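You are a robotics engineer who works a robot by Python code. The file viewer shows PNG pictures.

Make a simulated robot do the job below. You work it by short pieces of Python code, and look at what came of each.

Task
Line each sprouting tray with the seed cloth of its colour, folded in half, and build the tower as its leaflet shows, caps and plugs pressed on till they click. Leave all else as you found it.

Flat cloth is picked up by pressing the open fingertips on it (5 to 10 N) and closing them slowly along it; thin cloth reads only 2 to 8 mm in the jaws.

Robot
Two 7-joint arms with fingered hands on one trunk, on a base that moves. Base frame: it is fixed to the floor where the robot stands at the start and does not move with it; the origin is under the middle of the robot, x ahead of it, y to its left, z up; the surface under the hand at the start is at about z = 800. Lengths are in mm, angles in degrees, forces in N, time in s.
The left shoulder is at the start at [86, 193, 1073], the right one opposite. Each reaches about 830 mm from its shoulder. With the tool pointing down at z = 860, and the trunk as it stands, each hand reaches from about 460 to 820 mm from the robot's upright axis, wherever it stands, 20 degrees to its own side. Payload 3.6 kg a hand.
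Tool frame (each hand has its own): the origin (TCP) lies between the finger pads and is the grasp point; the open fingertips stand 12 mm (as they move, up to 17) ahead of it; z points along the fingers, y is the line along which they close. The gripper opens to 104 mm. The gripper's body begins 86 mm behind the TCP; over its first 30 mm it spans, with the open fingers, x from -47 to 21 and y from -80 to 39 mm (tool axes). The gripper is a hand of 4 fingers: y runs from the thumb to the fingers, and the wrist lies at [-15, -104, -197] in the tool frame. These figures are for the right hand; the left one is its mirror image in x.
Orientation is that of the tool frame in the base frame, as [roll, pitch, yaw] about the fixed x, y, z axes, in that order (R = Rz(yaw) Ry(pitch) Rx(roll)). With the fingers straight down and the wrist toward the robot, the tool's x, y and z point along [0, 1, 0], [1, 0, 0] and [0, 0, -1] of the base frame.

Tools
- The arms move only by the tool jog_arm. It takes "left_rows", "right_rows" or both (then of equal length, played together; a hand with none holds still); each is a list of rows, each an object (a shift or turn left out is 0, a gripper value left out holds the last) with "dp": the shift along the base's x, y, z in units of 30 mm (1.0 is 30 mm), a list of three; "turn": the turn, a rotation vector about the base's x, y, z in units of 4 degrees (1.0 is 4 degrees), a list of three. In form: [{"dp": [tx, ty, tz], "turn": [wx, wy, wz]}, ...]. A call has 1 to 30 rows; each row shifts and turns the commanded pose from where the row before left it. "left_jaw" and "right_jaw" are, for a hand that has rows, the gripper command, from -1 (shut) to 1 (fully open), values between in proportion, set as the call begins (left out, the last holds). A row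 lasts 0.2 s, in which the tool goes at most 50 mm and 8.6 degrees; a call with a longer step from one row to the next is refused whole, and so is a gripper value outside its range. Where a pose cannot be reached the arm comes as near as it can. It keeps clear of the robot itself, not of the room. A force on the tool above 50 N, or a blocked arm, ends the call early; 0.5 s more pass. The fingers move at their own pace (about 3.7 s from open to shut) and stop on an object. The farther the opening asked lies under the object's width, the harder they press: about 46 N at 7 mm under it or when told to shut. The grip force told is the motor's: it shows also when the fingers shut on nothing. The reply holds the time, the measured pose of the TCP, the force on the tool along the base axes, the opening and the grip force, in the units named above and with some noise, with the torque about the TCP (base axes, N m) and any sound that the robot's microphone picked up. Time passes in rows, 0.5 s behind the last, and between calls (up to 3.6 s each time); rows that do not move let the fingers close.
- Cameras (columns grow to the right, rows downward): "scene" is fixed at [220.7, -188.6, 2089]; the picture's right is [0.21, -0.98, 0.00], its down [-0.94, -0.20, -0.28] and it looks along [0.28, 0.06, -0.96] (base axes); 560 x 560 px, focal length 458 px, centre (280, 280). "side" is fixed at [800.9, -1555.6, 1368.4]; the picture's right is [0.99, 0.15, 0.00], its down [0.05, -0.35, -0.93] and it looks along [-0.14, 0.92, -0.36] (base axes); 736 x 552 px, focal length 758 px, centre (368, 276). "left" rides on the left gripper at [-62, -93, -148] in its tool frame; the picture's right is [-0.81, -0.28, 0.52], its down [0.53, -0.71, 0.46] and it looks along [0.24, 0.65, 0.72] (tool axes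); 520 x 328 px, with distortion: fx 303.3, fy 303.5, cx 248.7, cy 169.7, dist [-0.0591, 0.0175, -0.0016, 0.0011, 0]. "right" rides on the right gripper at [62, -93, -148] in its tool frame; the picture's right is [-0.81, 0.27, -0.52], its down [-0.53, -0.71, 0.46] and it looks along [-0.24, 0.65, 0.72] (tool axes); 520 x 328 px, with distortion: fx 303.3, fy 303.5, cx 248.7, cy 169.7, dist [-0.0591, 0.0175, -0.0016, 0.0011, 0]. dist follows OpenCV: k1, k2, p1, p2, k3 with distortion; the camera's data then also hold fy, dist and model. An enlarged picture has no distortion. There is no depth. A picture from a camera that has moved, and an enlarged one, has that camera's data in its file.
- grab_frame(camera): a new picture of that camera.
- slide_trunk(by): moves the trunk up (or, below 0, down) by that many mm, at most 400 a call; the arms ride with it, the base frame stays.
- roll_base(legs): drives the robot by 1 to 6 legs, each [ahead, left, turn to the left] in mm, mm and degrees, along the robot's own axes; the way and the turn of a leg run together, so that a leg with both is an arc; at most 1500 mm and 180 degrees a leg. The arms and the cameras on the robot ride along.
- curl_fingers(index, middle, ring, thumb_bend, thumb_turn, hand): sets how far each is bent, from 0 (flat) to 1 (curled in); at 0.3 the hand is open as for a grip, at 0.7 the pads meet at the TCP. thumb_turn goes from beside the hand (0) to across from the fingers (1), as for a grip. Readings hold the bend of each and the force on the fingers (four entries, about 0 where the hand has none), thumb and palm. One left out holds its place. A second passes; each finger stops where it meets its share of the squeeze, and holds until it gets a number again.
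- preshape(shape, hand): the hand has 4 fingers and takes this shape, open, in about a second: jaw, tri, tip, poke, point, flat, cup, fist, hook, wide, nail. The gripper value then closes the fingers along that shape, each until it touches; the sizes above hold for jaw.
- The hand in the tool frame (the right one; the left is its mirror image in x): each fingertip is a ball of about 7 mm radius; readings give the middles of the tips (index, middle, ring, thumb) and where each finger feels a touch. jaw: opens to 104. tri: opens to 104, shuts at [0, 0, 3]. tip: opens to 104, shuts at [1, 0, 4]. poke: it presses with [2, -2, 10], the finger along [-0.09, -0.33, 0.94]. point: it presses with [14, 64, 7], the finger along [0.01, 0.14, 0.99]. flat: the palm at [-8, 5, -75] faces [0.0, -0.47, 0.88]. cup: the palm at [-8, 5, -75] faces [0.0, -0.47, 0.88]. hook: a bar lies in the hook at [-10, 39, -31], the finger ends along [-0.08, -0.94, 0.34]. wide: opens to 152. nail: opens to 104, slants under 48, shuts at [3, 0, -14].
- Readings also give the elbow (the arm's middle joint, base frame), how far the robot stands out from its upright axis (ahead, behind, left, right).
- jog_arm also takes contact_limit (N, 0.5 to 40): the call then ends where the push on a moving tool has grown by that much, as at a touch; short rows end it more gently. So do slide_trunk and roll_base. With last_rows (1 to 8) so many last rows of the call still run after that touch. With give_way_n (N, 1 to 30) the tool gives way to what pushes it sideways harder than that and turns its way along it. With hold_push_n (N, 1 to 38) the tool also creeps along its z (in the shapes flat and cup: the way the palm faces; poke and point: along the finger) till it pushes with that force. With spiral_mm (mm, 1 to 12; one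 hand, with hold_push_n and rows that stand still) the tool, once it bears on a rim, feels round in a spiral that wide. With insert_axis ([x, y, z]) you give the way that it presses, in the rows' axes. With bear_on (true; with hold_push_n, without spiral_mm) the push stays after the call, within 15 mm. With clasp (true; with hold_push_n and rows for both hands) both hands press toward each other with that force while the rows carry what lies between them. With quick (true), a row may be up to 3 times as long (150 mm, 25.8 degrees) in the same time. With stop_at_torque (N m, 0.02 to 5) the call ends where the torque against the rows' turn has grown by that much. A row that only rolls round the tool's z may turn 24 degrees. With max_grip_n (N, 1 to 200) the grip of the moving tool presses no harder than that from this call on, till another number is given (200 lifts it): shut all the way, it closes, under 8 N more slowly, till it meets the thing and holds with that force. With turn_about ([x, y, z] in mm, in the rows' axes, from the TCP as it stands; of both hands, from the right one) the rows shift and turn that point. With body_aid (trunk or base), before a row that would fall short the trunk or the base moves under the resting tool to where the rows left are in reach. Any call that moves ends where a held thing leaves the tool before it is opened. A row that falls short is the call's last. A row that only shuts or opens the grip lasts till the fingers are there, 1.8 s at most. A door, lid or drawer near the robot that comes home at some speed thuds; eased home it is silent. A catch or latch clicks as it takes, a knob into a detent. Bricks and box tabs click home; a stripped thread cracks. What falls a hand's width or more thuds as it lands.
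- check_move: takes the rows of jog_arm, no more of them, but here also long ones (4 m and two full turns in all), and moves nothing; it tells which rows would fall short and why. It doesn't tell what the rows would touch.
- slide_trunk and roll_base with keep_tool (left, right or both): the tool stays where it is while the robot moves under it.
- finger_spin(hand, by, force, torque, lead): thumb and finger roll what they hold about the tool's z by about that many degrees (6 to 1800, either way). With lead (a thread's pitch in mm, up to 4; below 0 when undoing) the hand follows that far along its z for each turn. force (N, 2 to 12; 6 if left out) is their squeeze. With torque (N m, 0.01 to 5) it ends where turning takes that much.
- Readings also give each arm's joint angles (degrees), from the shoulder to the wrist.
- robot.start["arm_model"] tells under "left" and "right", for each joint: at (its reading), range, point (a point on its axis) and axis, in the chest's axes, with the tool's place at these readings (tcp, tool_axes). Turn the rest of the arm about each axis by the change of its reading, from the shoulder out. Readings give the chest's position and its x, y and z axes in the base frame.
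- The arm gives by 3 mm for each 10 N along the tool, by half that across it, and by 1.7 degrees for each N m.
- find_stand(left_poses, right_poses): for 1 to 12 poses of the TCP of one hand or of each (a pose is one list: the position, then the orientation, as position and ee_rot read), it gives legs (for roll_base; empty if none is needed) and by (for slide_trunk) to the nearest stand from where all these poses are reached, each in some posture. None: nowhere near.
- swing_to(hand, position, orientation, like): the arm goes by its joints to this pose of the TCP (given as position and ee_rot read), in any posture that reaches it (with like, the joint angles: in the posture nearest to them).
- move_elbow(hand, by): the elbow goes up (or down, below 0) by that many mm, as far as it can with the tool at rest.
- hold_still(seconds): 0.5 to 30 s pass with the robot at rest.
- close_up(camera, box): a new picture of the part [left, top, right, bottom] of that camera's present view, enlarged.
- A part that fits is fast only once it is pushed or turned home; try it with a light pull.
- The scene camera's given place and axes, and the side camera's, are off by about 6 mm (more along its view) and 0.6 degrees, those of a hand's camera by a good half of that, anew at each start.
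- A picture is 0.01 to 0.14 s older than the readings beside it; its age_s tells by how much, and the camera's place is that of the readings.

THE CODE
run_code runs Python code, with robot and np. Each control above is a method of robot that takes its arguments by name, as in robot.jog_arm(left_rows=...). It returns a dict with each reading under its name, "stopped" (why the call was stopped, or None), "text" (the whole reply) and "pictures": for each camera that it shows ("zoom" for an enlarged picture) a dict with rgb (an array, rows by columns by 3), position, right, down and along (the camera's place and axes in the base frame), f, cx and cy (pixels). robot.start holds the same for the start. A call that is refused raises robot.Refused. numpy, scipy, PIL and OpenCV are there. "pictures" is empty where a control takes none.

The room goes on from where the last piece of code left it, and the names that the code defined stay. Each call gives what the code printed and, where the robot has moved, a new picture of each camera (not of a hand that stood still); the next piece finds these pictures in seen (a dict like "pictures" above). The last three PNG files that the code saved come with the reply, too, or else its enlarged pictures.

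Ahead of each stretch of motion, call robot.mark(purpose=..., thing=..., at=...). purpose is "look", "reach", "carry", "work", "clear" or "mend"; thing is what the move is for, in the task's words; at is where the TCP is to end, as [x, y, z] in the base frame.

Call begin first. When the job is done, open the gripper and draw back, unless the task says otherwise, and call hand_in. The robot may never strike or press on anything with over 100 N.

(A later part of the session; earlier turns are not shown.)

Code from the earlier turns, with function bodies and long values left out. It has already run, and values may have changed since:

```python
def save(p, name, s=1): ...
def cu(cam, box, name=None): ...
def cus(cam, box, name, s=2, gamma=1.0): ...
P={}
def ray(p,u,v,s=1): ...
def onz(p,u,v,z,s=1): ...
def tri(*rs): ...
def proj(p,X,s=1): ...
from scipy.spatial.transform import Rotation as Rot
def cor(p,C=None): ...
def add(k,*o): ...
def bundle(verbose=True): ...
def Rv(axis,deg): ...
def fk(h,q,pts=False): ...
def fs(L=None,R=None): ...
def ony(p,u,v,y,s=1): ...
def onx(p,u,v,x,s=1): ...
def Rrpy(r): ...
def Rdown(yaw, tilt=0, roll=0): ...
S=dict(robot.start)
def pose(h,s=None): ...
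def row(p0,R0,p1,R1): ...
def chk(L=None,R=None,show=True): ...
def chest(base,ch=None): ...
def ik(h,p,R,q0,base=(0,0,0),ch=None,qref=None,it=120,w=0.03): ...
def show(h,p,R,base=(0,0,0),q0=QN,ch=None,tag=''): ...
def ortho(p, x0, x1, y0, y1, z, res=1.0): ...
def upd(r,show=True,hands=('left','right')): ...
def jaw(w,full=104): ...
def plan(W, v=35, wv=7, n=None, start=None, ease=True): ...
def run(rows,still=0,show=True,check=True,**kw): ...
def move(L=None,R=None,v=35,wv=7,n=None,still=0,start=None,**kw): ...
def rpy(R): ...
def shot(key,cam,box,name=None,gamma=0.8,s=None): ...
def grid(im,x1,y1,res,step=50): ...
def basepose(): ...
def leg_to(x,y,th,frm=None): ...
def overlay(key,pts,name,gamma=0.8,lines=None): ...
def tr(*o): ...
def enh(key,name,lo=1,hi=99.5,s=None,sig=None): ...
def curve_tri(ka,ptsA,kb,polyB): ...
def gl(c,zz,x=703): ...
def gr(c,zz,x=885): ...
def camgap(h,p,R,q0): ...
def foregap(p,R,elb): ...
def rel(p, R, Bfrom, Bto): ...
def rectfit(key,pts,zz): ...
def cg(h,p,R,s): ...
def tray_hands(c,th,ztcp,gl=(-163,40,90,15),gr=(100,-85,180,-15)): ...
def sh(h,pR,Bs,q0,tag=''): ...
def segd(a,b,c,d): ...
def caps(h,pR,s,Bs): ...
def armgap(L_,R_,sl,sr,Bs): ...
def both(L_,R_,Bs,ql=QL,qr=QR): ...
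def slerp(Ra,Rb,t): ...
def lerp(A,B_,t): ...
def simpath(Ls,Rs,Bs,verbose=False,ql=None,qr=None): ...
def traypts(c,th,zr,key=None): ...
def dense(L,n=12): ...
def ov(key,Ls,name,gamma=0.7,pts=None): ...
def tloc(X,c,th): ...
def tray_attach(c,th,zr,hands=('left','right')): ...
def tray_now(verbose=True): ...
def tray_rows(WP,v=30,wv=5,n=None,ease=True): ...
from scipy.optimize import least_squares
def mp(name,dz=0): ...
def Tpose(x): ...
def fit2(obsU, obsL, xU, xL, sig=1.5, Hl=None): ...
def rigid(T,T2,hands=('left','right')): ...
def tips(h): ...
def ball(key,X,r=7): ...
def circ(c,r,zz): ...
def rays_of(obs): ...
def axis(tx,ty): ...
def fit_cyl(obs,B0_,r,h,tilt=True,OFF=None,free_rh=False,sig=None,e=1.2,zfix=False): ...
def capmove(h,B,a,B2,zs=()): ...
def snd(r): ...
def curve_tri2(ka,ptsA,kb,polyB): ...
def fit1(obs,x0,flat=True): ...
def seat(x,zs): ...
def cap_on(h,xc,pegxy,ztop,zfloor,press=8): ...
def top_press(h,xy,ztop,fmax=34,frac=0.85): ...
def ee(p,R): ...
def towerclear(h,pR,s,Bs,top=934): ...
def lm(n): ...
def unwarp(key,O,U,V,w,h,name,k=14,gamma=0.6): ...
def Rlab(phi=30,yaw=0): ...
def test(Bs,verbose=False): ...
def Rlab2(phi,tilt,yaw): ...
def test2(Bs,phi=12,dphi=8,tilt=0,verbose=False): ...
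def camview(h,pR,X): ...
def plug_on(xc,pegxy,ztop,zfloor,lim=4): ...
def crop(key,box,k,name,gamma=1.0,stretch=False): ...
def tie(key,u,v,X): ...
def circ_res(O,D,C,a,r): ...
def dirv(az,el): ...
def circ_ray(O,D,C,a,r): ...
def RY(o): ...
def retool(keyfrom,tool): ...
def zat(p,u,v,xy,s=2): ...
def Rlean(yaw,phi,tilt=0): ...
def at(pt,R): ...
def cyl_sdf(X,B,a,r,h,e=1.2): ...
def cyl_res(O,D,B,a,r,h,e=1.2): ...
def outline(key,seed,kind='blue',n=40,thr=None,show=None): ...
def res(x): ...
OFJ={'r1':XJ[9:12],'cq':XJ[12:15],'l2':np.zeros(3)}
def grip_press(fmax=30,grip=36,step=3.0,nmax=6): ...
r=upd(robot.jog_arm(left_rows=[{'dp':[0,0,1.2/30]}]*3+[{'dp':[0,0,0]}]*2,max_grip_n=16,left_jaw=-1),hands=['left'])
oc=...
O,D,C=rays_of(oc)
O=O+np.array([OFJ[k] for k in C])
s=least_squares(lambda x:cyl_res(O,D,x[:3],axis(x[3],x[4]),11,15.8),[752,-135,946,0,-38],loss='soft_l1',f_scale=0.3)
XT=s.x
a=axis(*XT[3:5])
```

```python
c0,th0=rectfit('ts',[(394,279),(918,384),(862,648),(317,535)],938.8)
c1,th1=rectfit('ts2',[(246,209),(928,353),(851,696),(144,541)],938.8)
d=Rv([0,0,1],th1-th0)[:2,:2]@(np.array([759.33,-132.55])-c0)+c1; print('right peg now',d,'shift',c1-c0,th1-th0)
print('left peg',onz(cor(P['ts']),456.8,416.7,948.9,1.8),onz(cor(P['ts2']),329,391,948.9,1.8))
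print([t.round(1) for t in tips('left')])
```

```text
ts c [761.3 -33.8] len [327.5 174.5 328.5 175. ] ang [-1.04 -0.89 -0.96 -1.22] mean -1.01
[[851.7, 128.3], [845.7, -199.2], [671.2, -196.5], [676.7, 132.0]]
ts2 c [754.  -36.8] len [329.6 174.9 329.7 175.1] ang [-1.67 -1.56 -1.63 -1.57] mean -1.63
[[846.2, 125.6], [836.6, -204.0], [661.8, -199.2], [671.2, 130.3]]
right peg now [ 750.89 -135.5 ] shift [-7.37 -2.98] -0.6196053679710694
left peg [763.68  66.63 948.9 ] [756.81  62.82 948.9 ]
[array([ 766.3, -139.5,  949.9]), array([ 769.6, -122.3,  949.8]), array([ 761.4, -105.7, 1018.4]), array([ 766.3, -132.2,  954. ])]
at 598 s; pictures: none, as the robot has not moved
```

```python
robot.mark(purpose='mend',thing='cocked blue plug: free it and grip it again',at=[750,-145,957])
rows=[{'dp':[3/30,0.5/30,0]},{'dp':[4/30,2/30,1.5/30]},{'dp':[2/30,3/30,6/30]},{'dp':[0,1/30,10/30]},{'dp':[-2/30,-1/30,10/30]}]
r=upd(robot.jog_arm(left_rows=rows,max_grip_n=8),hands=['left'])
a=axis(*XT[3:5]); top=XT[:3]+11*a
G=at(top+[0,-12,30],Rlean(84,-28))
r=move(L=[G],n=7,left_jaw=jaw(34),show=False); print(pose('left')[0],S['left_wrist_force'],S['left_fingertips'])
shot('l2','left',[200,170,360,320],'a.png'); shot('cq','side',[435,200,475,230],'b.png'); shot('r1','right',[140,35,200,80],'c.png')
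```

```text
left [ 768.6 -124.6  969.3] [177.8  -0.8  75.8] F [1.  0.  0.1] T [0.02, 0.15, -0.04] w 0.0 g 7.9 ff [0.0, 0.0, 0.0, 0.1, 0.1, 0.0] q [123, 15, -70, 66, 61, -74, 29] elb [445.0, 85.0, 1079.0]
t 599.6 base [73.0, -192.7, 5.4] chest [142.2, -188.9, 1086.6] stopped stopped in row 5 (left hand): the held thing left the tool; the commanded pose is now the measured one
  >> left joints allow a turn about the tool's z of [50.0, -70.0]
  >> stops so far 2
  >> stopped in row 5 (left hand) the held thing left the tool; the commanded pose is now the measured one
[ 749.6 -157.3  986.9] [0.4, -0.3, -0.1] [[-8.3, 23.9, 3.8], [9.0, 24.9, 4.0], [25.0, -6.7, -55.2], [0.0, -25.4, 2.5]]
at 602 s; pictures: scene, left, side, a.png, b.png, c.png
```

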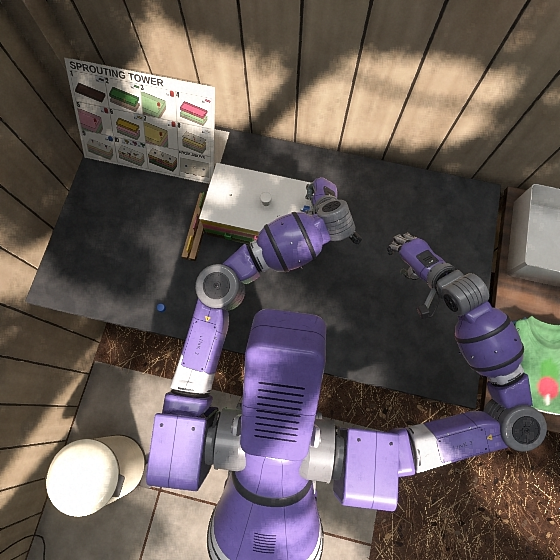

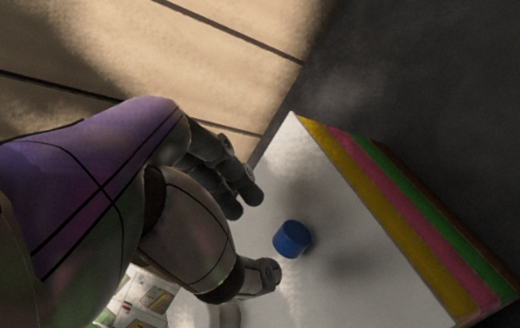

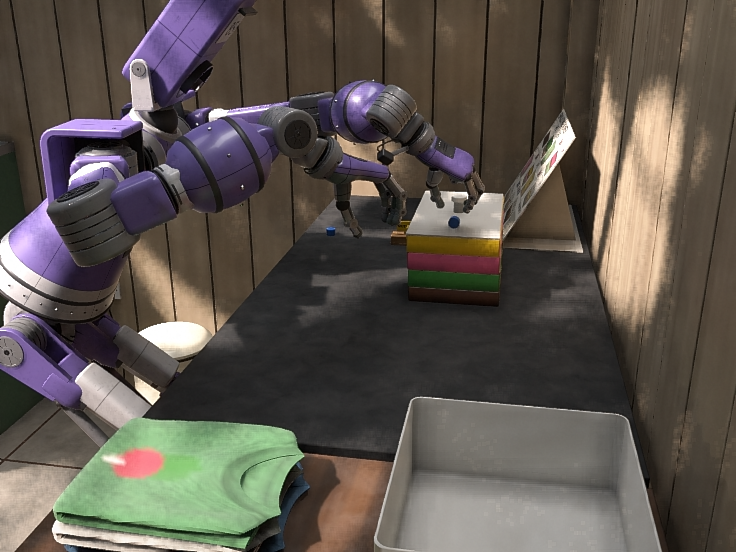

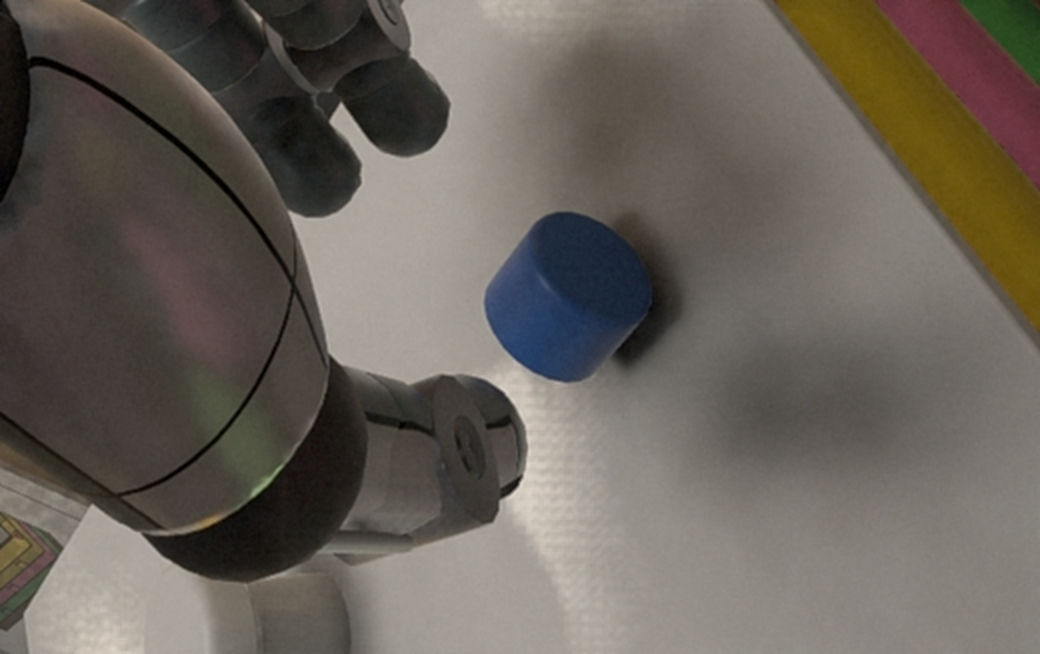

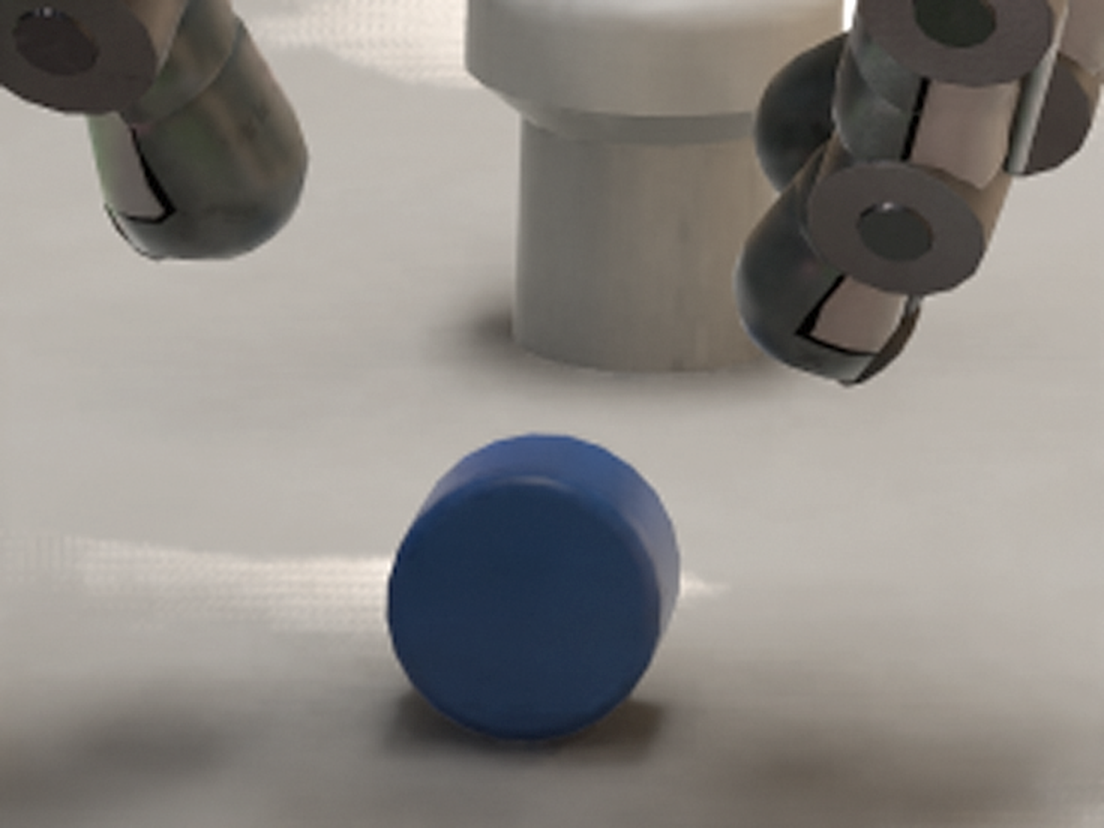

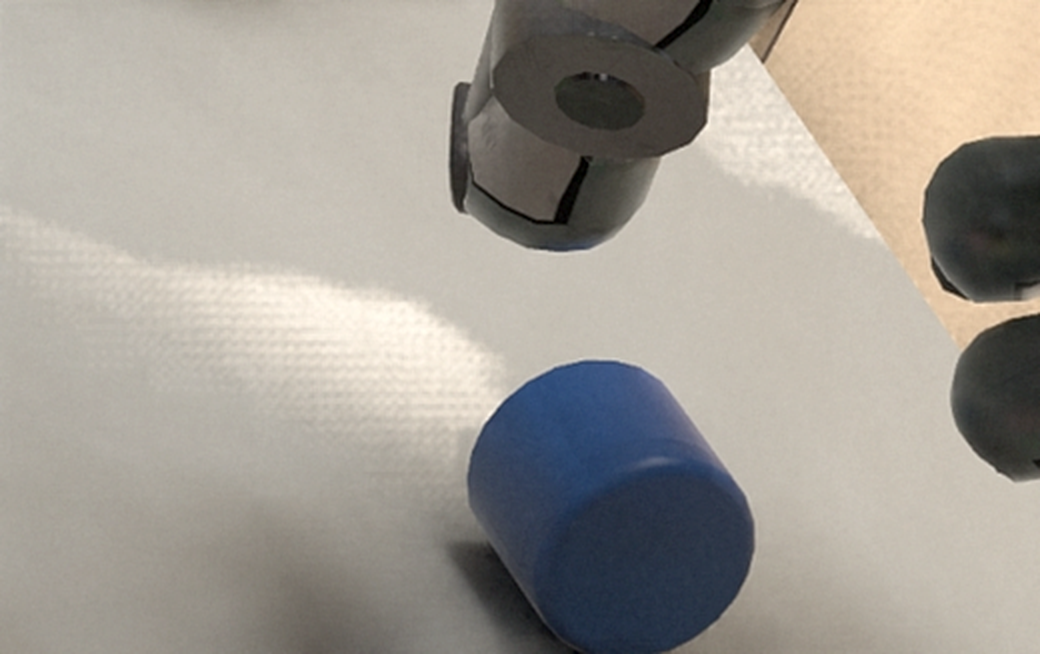

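```python
shot('cqA','side',[440,200,480,230]); shot('r1A','right',[150,35,210,80]); OFJ['cqA']=OFJ['cq']; OFJ['r1A']=OFJ['r1']
def fitp(oc,x0,mode='axis'):
    O,D,C=rays_of(oc); O=O+np.array([OFJ[k] for k in C]); f=axis if mode=='axis' else dirv
    s=least_squares(lambda x:cyl_res(O,D,x[:3],f(x[3],x[4]),11,15.8),x0,loss='soft_l1',f_scale=0.3); print(s.x,'rms %.2f'%s.fun.std()); return s.x
fitp({'cqA':[(407,398),(430,377),(480,364),(530,360),(590,365),(640,377),(400,540),(399,584),(430,602),(480,615),(540,620),(600,617),(650,608)],'r1A':[(445,228),(480,233),(520,252),(570,285),(610,326),(628,360),(622,385),(560,492),(545,510),(525,514),(480,505),(430,480),(385,445),(355,405)]},[759,-132,945,0,0])
fitp({'cqA':[(418,400),(440,381),(500,375),(560,381),(620,393),(660,409),(395,560),(390,592),(420,613),(480,632),(540,640),(610,640)],'r1A':[(455,255),(480,256),(520,274),(570,308),(615,352),(640,395),(636,415),(555,535),(535,541),(490,530),(440,502),(395,463),(365,425),(357,398),(400,330)]},[759,-132,945,0,0])
oc={'cq':outline('cq',(530,600),n=30),'l2':outline('l2',(560,300),n=30),'r1':[(469,480),(480,432),(515,390),(560,366),(600,360),(640,369),(662,385),(700,440),(738,490),(755,540),(745,590),(715,630),(500,560),(475,515)]}
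XL=fitp(oc,[750,-140,949.8,-97,0],'dir')
```

```text
[ 759.02 -132.25  945.13   -0.16   -1.01] rms 0.28
[ 758.4  -135.58  944.61    4.11    0.08] rms 0.31
[ 749.41 -141.53  948.36  -91.05    6.11] rms 0.60
at 602 s; pictures: 1128_zoom.png, 1129_zoom.png
```

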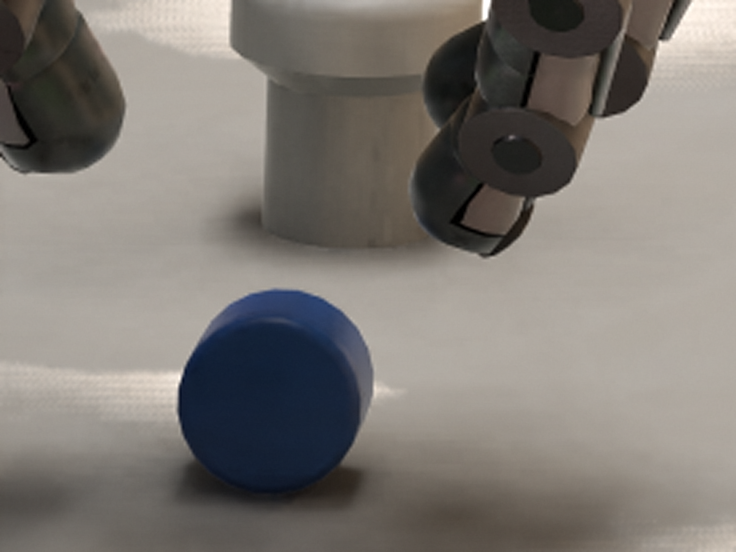

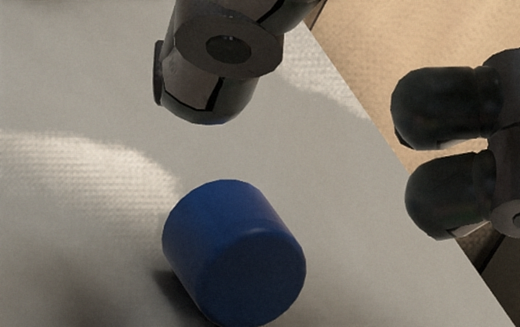

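```python
oc={'cq':[(388,605),(398,560),(420,513),(445,475),(490,445),(540,434),(590,441),(640,476),(670,525),(680,575),(672,630),(650,680),(605,722),(560,739),(510,738),(460,722),(420,690),(396,648)],
    'r1':[(469,480),(480,432),(515,390),(560,366),(600,360),(640,369),(662,385),(700,440),(738,490),(755,540),(745,590),(715,630),(500,560),(475,515)]}
XL=fitp(oc,[750,-140,949.8,-95,0],'dir')
O,D,C=rays_of(oc); O=O+np.array([OFJ[k] for k in C])
s=least_squares(lambda x:cyl_res(O,D,x[:3],dirv(x[3],0),11,15.8),[750,-140,949.8,-95],loss='soft_l1',f_scale=0.3); print(s.x,s.fun.std()); XL=s.x
O,D,C=rays_of({'l2':[(485,300),(497,270),(530,228),(550,213),(580,213),(615,233),(642,265),(652,297),(645,317),(590,375),(565,381),(530,370),(500,342)]})
s=least_squares(lambda x:cyl_res(O,D,x[:3],dirv(XL[3],0),11,15.8).tolist()+[(x[2]-XL[2])*0.3],XL[:3],loss='soft_l1',f_scale=0.3); print('left cam',s.x,s.fun.std()); XLl=s.x
def Rpoke(yaw,lean=0,roll=0):
    f=np.array([-0.09,-0.33,0.94]); f/=np.linalg.norm(f); ax=np.cross(f,[0,0,1]); Q=Rot.from_rotvec(ax/np.linalg.norm(ax)*np.arccos(f[2])).as_matrix()
    return Rdown(yaw,lean,roll)@Q
def poke_at(pt,R): return (np.array(pt,float)-R@[2,-2,10],R)
Bs=basepose(); ql=np.array(S['left_joint angles']); qr=np.array(S['right_joint angles'])
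print(Rpoke(135)@np.array([-0.09,-0.33,0.94]))
G=at([749,-151,949.8],Rlean(87,-45)); sh('left',G,Bs,ql,'pick')
for peg in ([750.6,-136],[756.8,63]):
    L=at([*peg,955],Rlean(92,45)); sl=sh('left',L,Bs,ql,'hold')
    for yaw in (120,140):
        Rr=poke_at([*peg,961],Rpoke(yaw)); sr=sh('right',Rr,Bs,qr,'press %d'%yaw); print('      ',armgap(L,Rr,sl,sr,Bs))
for yaw in (60,80,100): sh('left',at([435,203,810.5],Rlean(yaw,45)),Bs,ql,'plugB %d'%yaw)
L=at([750.6,-136,955],Rlean(92,45)); Rr=poke_at([750.6,-136,961],Rpoke(135)); pr=pose('right')
chk([at([750,-140,990],Rlean(90,0)),L,L,L],[pr,pr,(Rr[0]+[0,-20,40],Rr[1]),Rr])
```

```text
[ 750.29 -141.44  948.23  -91.65    6.54] rms 0.59
[ 750.33 -141.34  948.84  -92.34] 0.6166572562178919
left cam [ 748.99 -142.02  949.2 ] 0.099682603616291
[ 0.  0. -1.]
pick l [ 749. -154.  952.] q [127, -12, -89, 47, 37, -95, 32] err 0.0 marg 11 d 573 elb [446, -60, 1090] cam (-18, 90)
hold l [ 751. -134.  958.] q [104, 26, -53, 79, 70, -57, 53] err 0.0 marg 49 d 500 elb [406, 151, 989] cam (-61, 69)
press 120 r [ 751. -139.  971.] q [113, 29, -65, 89, 53, -59, 37] err 0.0 marg 52 d 468 elb [471, -476, 1032] cam (-45, 80)
       (-56, 'fing', 'fing')
press 140 r [ 752. -139.  971.] q [113, 28, -62, 78, 80, -53, 1] err 0.0 marg 51 d 504 elb [472, -474, 1030] cam (-4, 92)
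       (-56, 'fing', 'fing')
hold l [757.  65. 958.] q [102, 37, -38, 61, 87, -67, 21] err 0.0 marg 48 d 546 elb [372, 203, 995] cam (-17, 90)
press 120 r [757.  60. 971.] q [122, -6, -75, 54, 48, -53, 43] err 0.0 marg 17 d 562 elb [478, -289, 1069] cam (-53, 75)
       (-56, 'fing', 'fing')
press 140 r [758.  60. 971.] q [122, -6, -70, 42, 76, -45, 2] err 0.0 marg 17 d 581 elb [478, -289, 1070] cam (-13, 91)
       (-56, 'fing', 'fing')
plugB 60 l [436. 205. 813.] q [36, 66, 3, 83, 121, -88, -28] err 0.0 marg 27 d 490 elb [146, 295, 949] cam (60, 70)
plugB 80 l [435. 205. 813.] q [111, 96, -103, 96, 154, -51, -38] err 0.0 marg 10 d 444 elb [103, 318, 1068] cam (29, 87)
plugB 100 l [435. 205. 813.] q [130, 108, -119, 111, 138, -32, -16] err 0.0 marg 26 d 389 elb [40, 303, 1051] cam (-7, 92)
every row is in reach
left fingertips at the last pose, as now bent (base frame): [[775.0, -141.0, 960.0], [774.0, -129.0, 948.0], [741.0, -77.0, 980.0], [725.0, -137.0, 955.0]]
right fingertips at the last pose, as now bent (base frame): [[767.0, -115.0, 977.0], [779.0, -127.0, 976.0], [791.0, -139.0, 978.0], [733.0, -157.0, 959.0]]
at 602 s; pictures: scene, side
```

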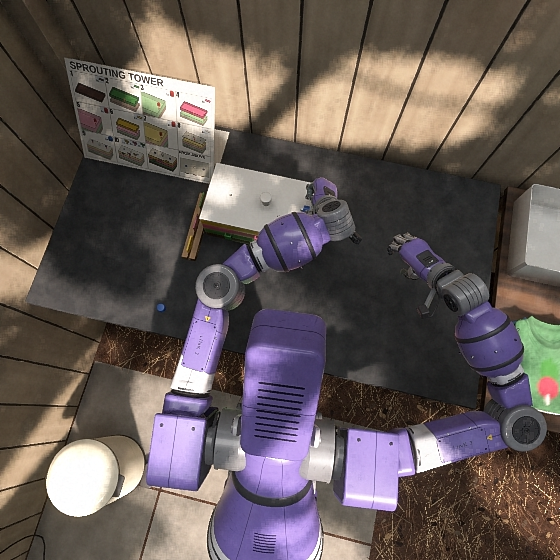

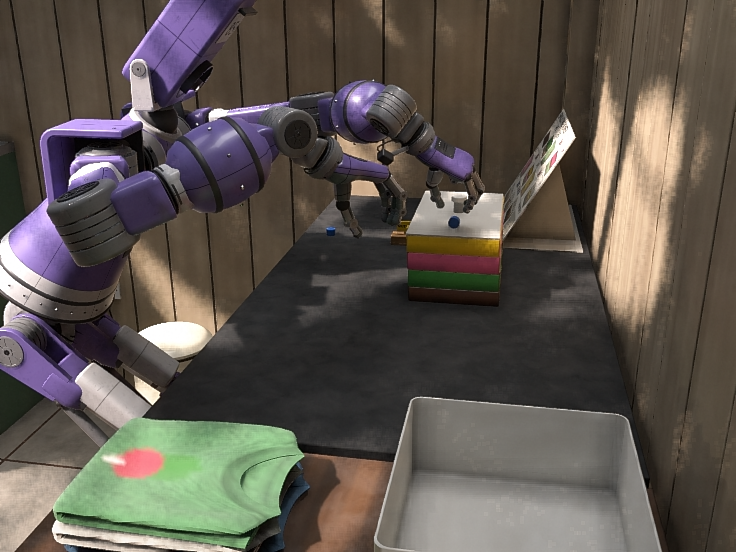

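```python
for k in ('cq','r1'):
    O,D,C=rays_of({k:oc[k]}); O=O+OFJ[k]
    s=least_squares(lambda x:cyl_res(O,D,np.array([x[0],x[1],949.8]),dirv(x[2],0),x[3],x[4]),[750,-141,-93,11,15.8],loss='soft_l1',f_scale=0.3); print(k,s.x,s.fun.std())
print(P['r1']['position'],P['r1A']['position'],P['m3']['position'],pose('right')[0])
def cylpts(B,a,r=11,h=15.8):
    e1=np.cross(a,[0.1,0.2,1]); e1/=np.linalg.norm(e1); e2=np.cross(a,e1); t=np.linspace(0,2*np.pi,40); c=r*(np.cos(t)[:,None]*e1+np.sin(t)[:,None]*e2)
    return [B+c,B+a*h+c]
shot('sc3','scene',[285,190,325,230],'a.png')
ov('cq',cylpts(XL[:3]-OFJ['cq'],dirv(XL[3],0)),'b.png'); ov('r1',cylpts(XL[:3]-OFJ['r1'],dirv(XL[3],0)),'c.png')
```

```text
cq [ 750.59 -143.59  -93.25   11.01   13.15] 0.14203103896095687
r1 [ 747.41 -144.41  -92.78   10.81   16.91] 0.14506134170747315
[ 490.8 -432.5 1135.2] [ 490.8 -432.5 1135.2] [ 490.8 -432.6 1135.7] [ 630.  -399.7 1015.3]
at 602 s; pictures: a.png, b.png, c.png
```

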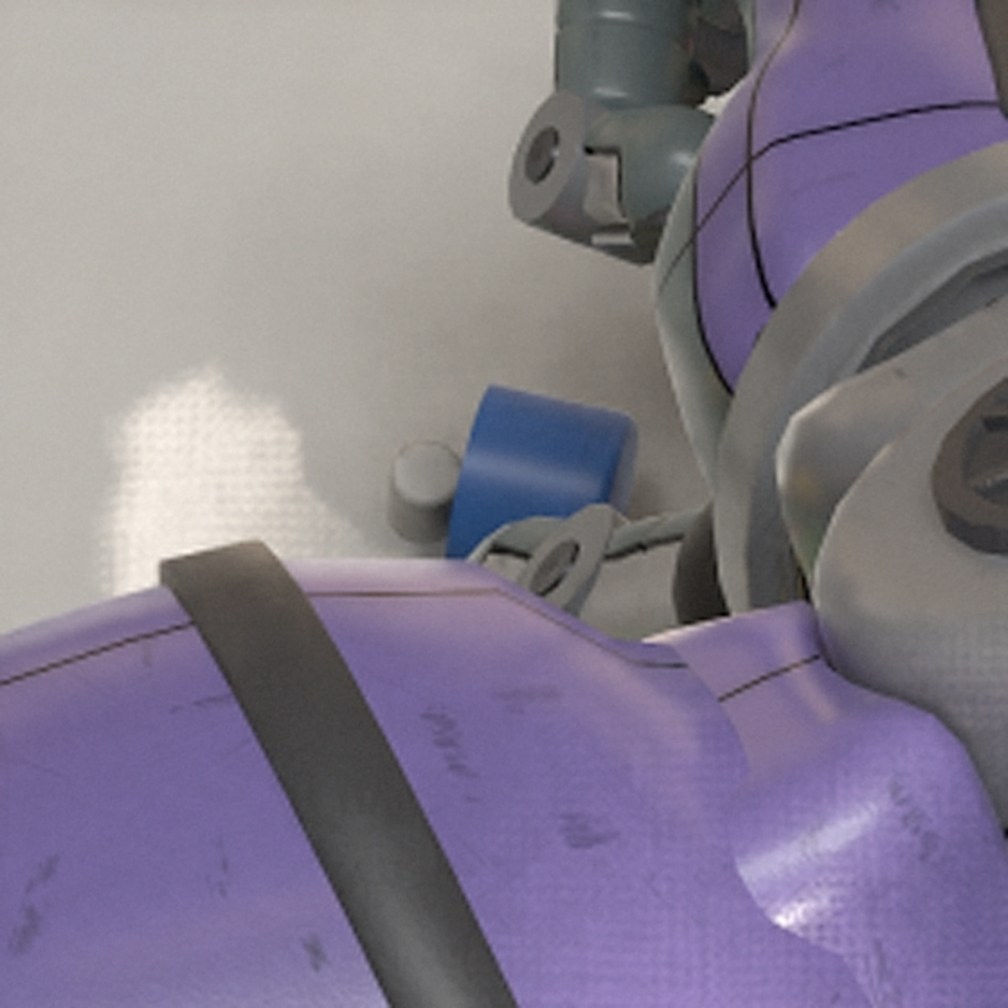

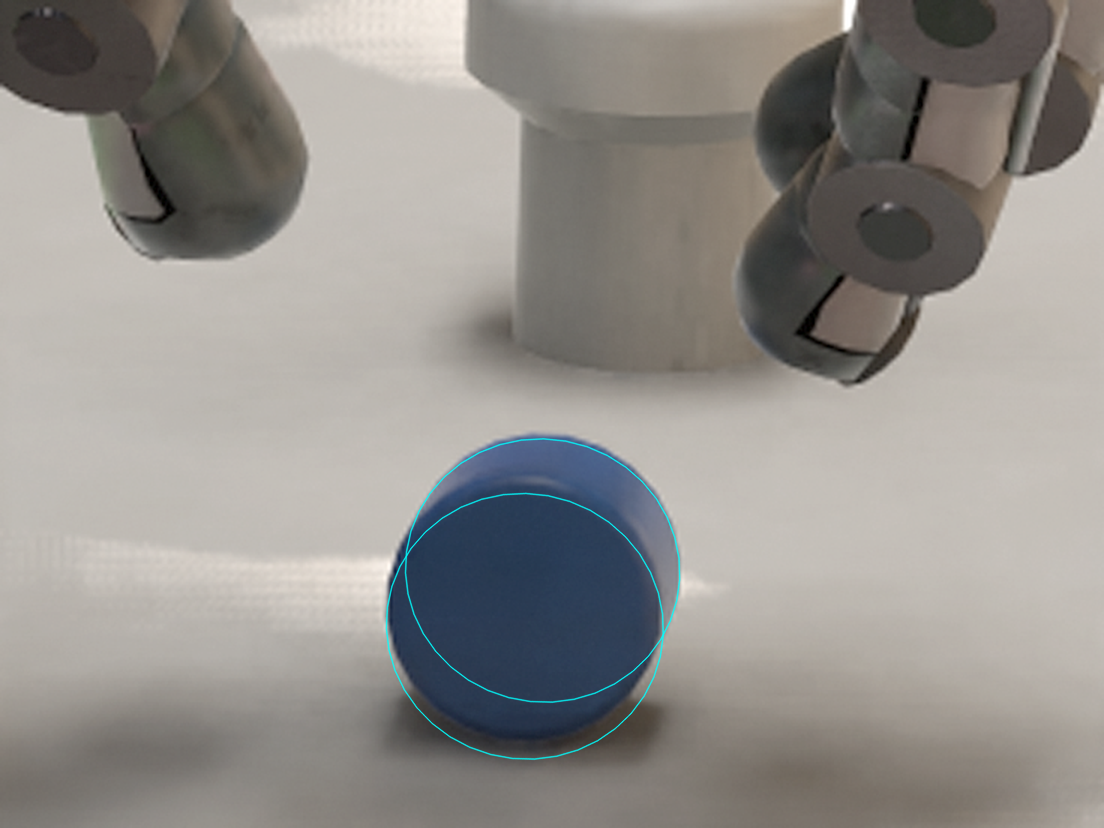

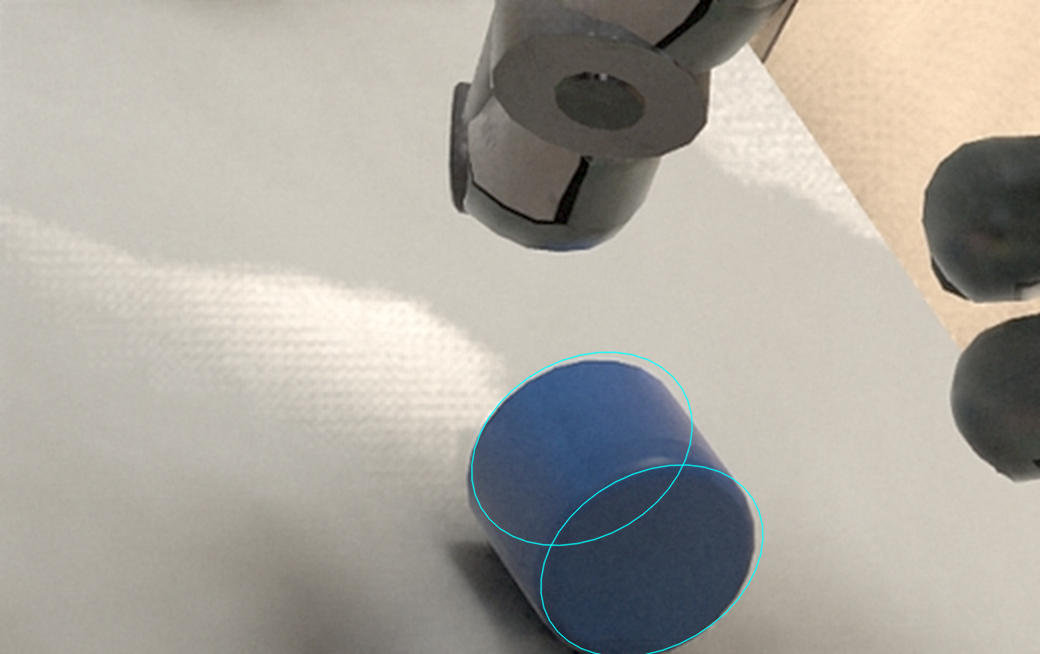

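```python
qs_=cor(P['sc3']); print('peg',onz(qs_,425,474,948.9,1.8),'plug far corner',onz(qs_,490,386,954.5,1.8),'mouth edge',onz(qs_,458,482,959.8,1.8))
r=upd(robot.preshape(shape='tip',hand='left'),show=False)
pinA=np.array([749.6,-141.6,949.8])+9.3*dirv(-92.5,0)
G=at(pinA+[0,0,0.3],Rlean(87.5,-45)); p,R=pose('left')
r=move(L=[(G[0]+[0,-6,14],Rlean(87,-42)),G],n=12,left_jaw=jaw(32),show=False); print(pose('left')[0],G[0],S['left_wrist_force'],S['left_fingertips'],S['left_width'])
shot('g1','left',[200,170,330,310],'a.png'); shot('cq','side',[435,200,475,230],'b.png'); shot('r1','right',[140,40,200,85],'c.png')
```

```text
peg [ 750.95 -136.55  948.9 ] plug far corner [ 759.8  -141.67  954.5 ] mouth edge [ 745.64 -140.64  959.8 ]
[ 749.  -153.7  952. ] [ 749.08 -153.43  952.22] [0.6, 0.0, 0.2] [[-0.3, 23.3, 4.3], [8.4, -4.3, -47.1], [24.7, -6.6, -54.9], [0.0, -24.4, 3.3]] 33.8
at 605 s; pictures: scene, left, side, a.png, b.png, c.png
```

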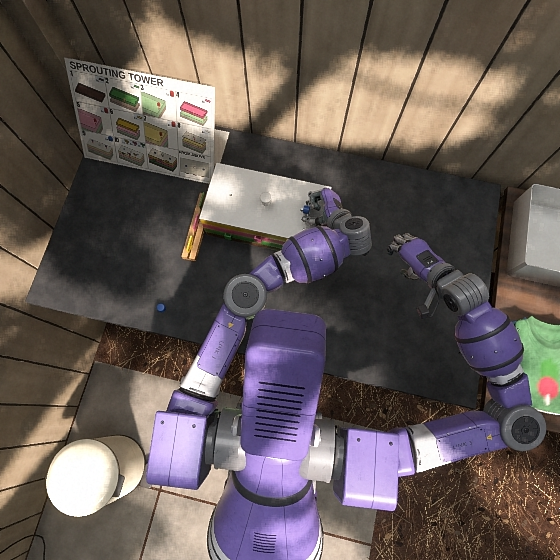

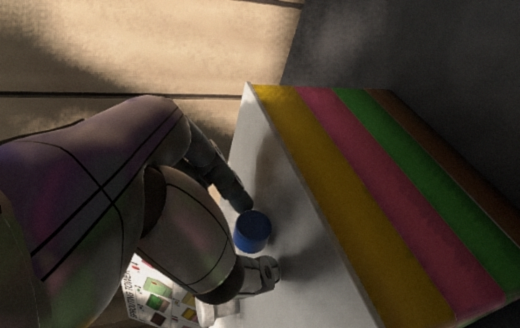

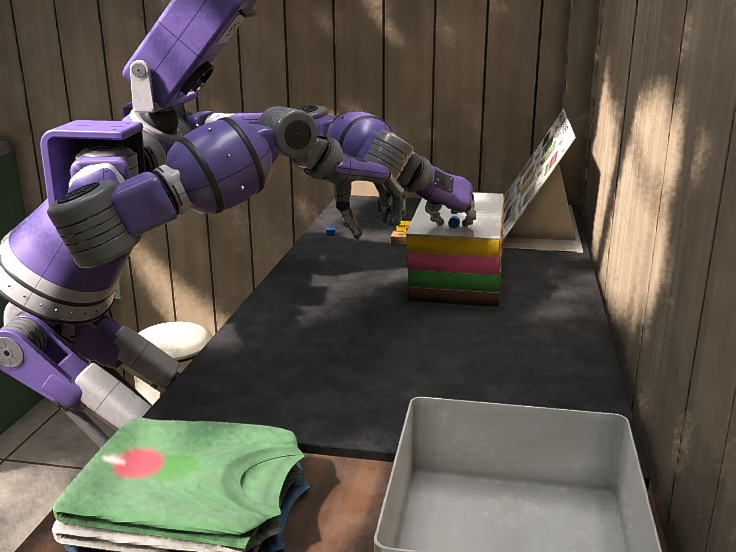

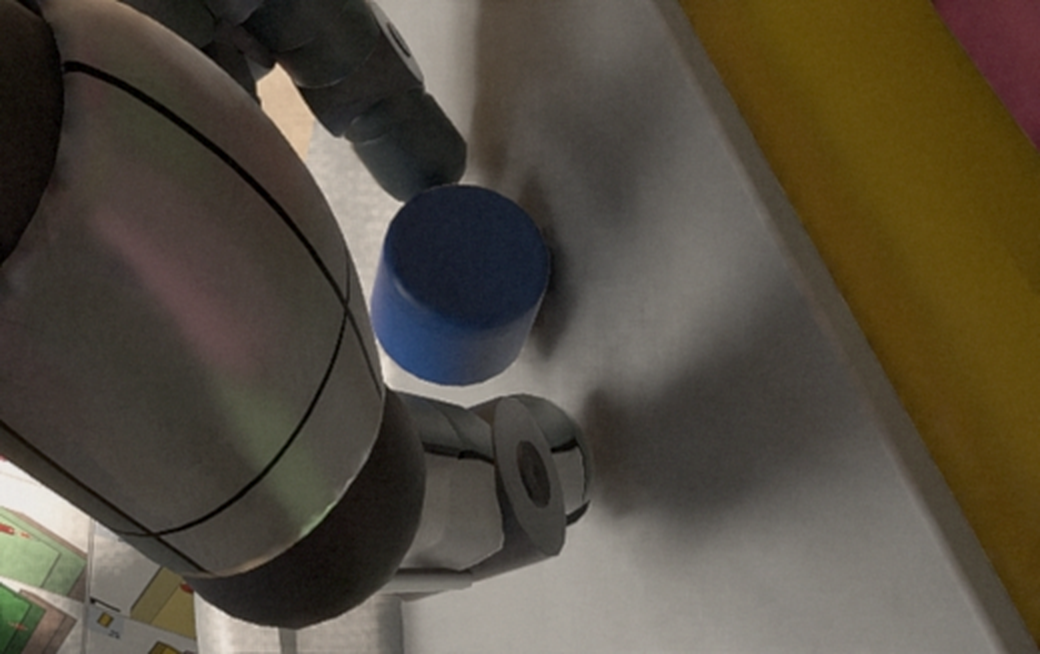

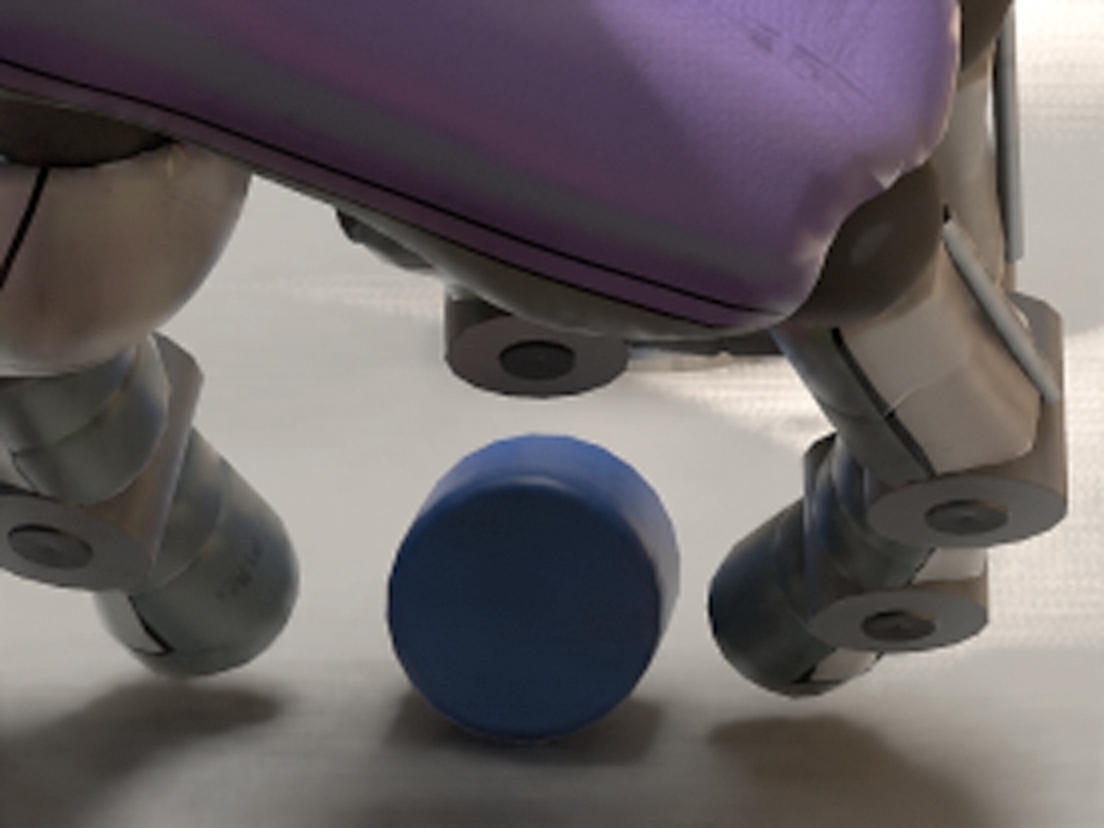

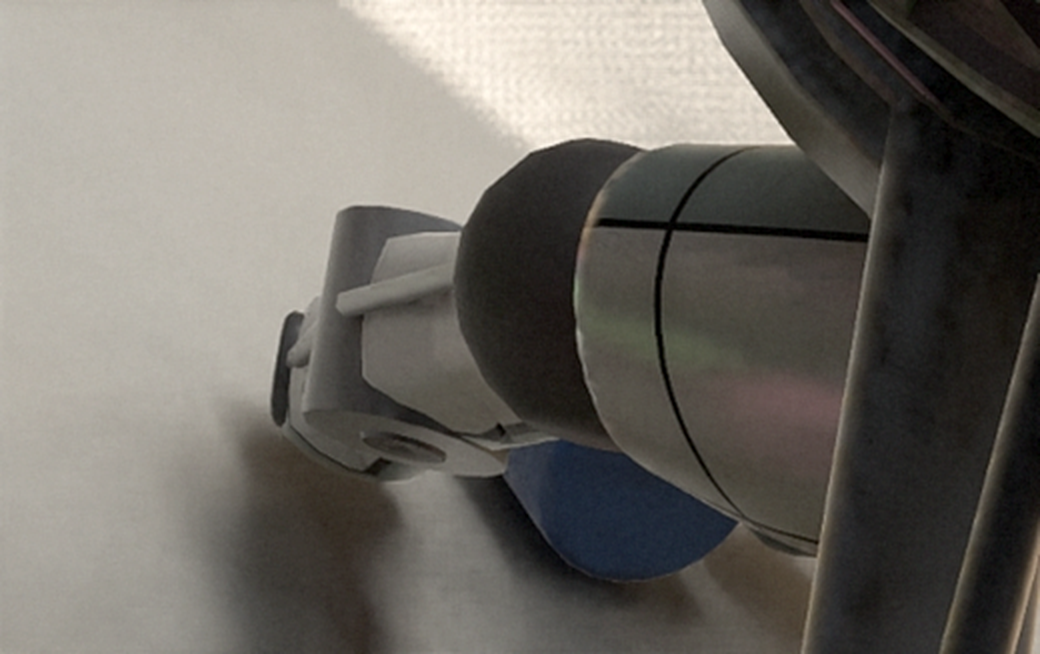

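```python
r=upd(robot.jog_arm(left_rows=[{'dp':[1.9/30,0,-0.2/30]}]+[{'dp':[0,0,0]}]*5,left_jaw=-1,max_grip_n=7),hands=['left']); print(S['left_fingertips'])
shot('g2','left',[200,170,330,310],'a.png'); shot('cq','side',[435,200,475,230],'b.png'); shot('sc3','scene',[285,190,325,230],'c.png')
```

```text
left [ 750.8 -153.3  952.1] [179.9 -45.   87.7] F [ 0.3 -0.2  0.4] T [-0.02, 0.04, 0.04] w 16.2 g 7.0 ff [5.9, 0.0, 0.0, 0.0, 5.8, 0.1] q [130, -12, -95, 47, 42, -93, 34] elb [447.0, -63.0, 1100.0]
t 607.0 base [73.0, -192.7, 5.4] chest [142.6, -188.9, 1085.1] stopped None
  >> left_mean force [0.38, -0.27, 0.45]
  >> left_touch [[-0.6, 10.5, 4.3], None, None, [-0.7, -9.7, 3.1]]
  >> right_mean force [0.41, -0.68, -0.46]
  >> left joints allow a turn about the tool's z of [50.0, -20.0]
  >> stops so far 2
[[0.0, 15.2, 3.6], [8.7, -2.7, -53.7], [25.1, -7.3, -61.5], [-0.9, -16.2, 2.6]]
at 607 s; pictures: scene, left, side, a.png, b.png, c.png
```

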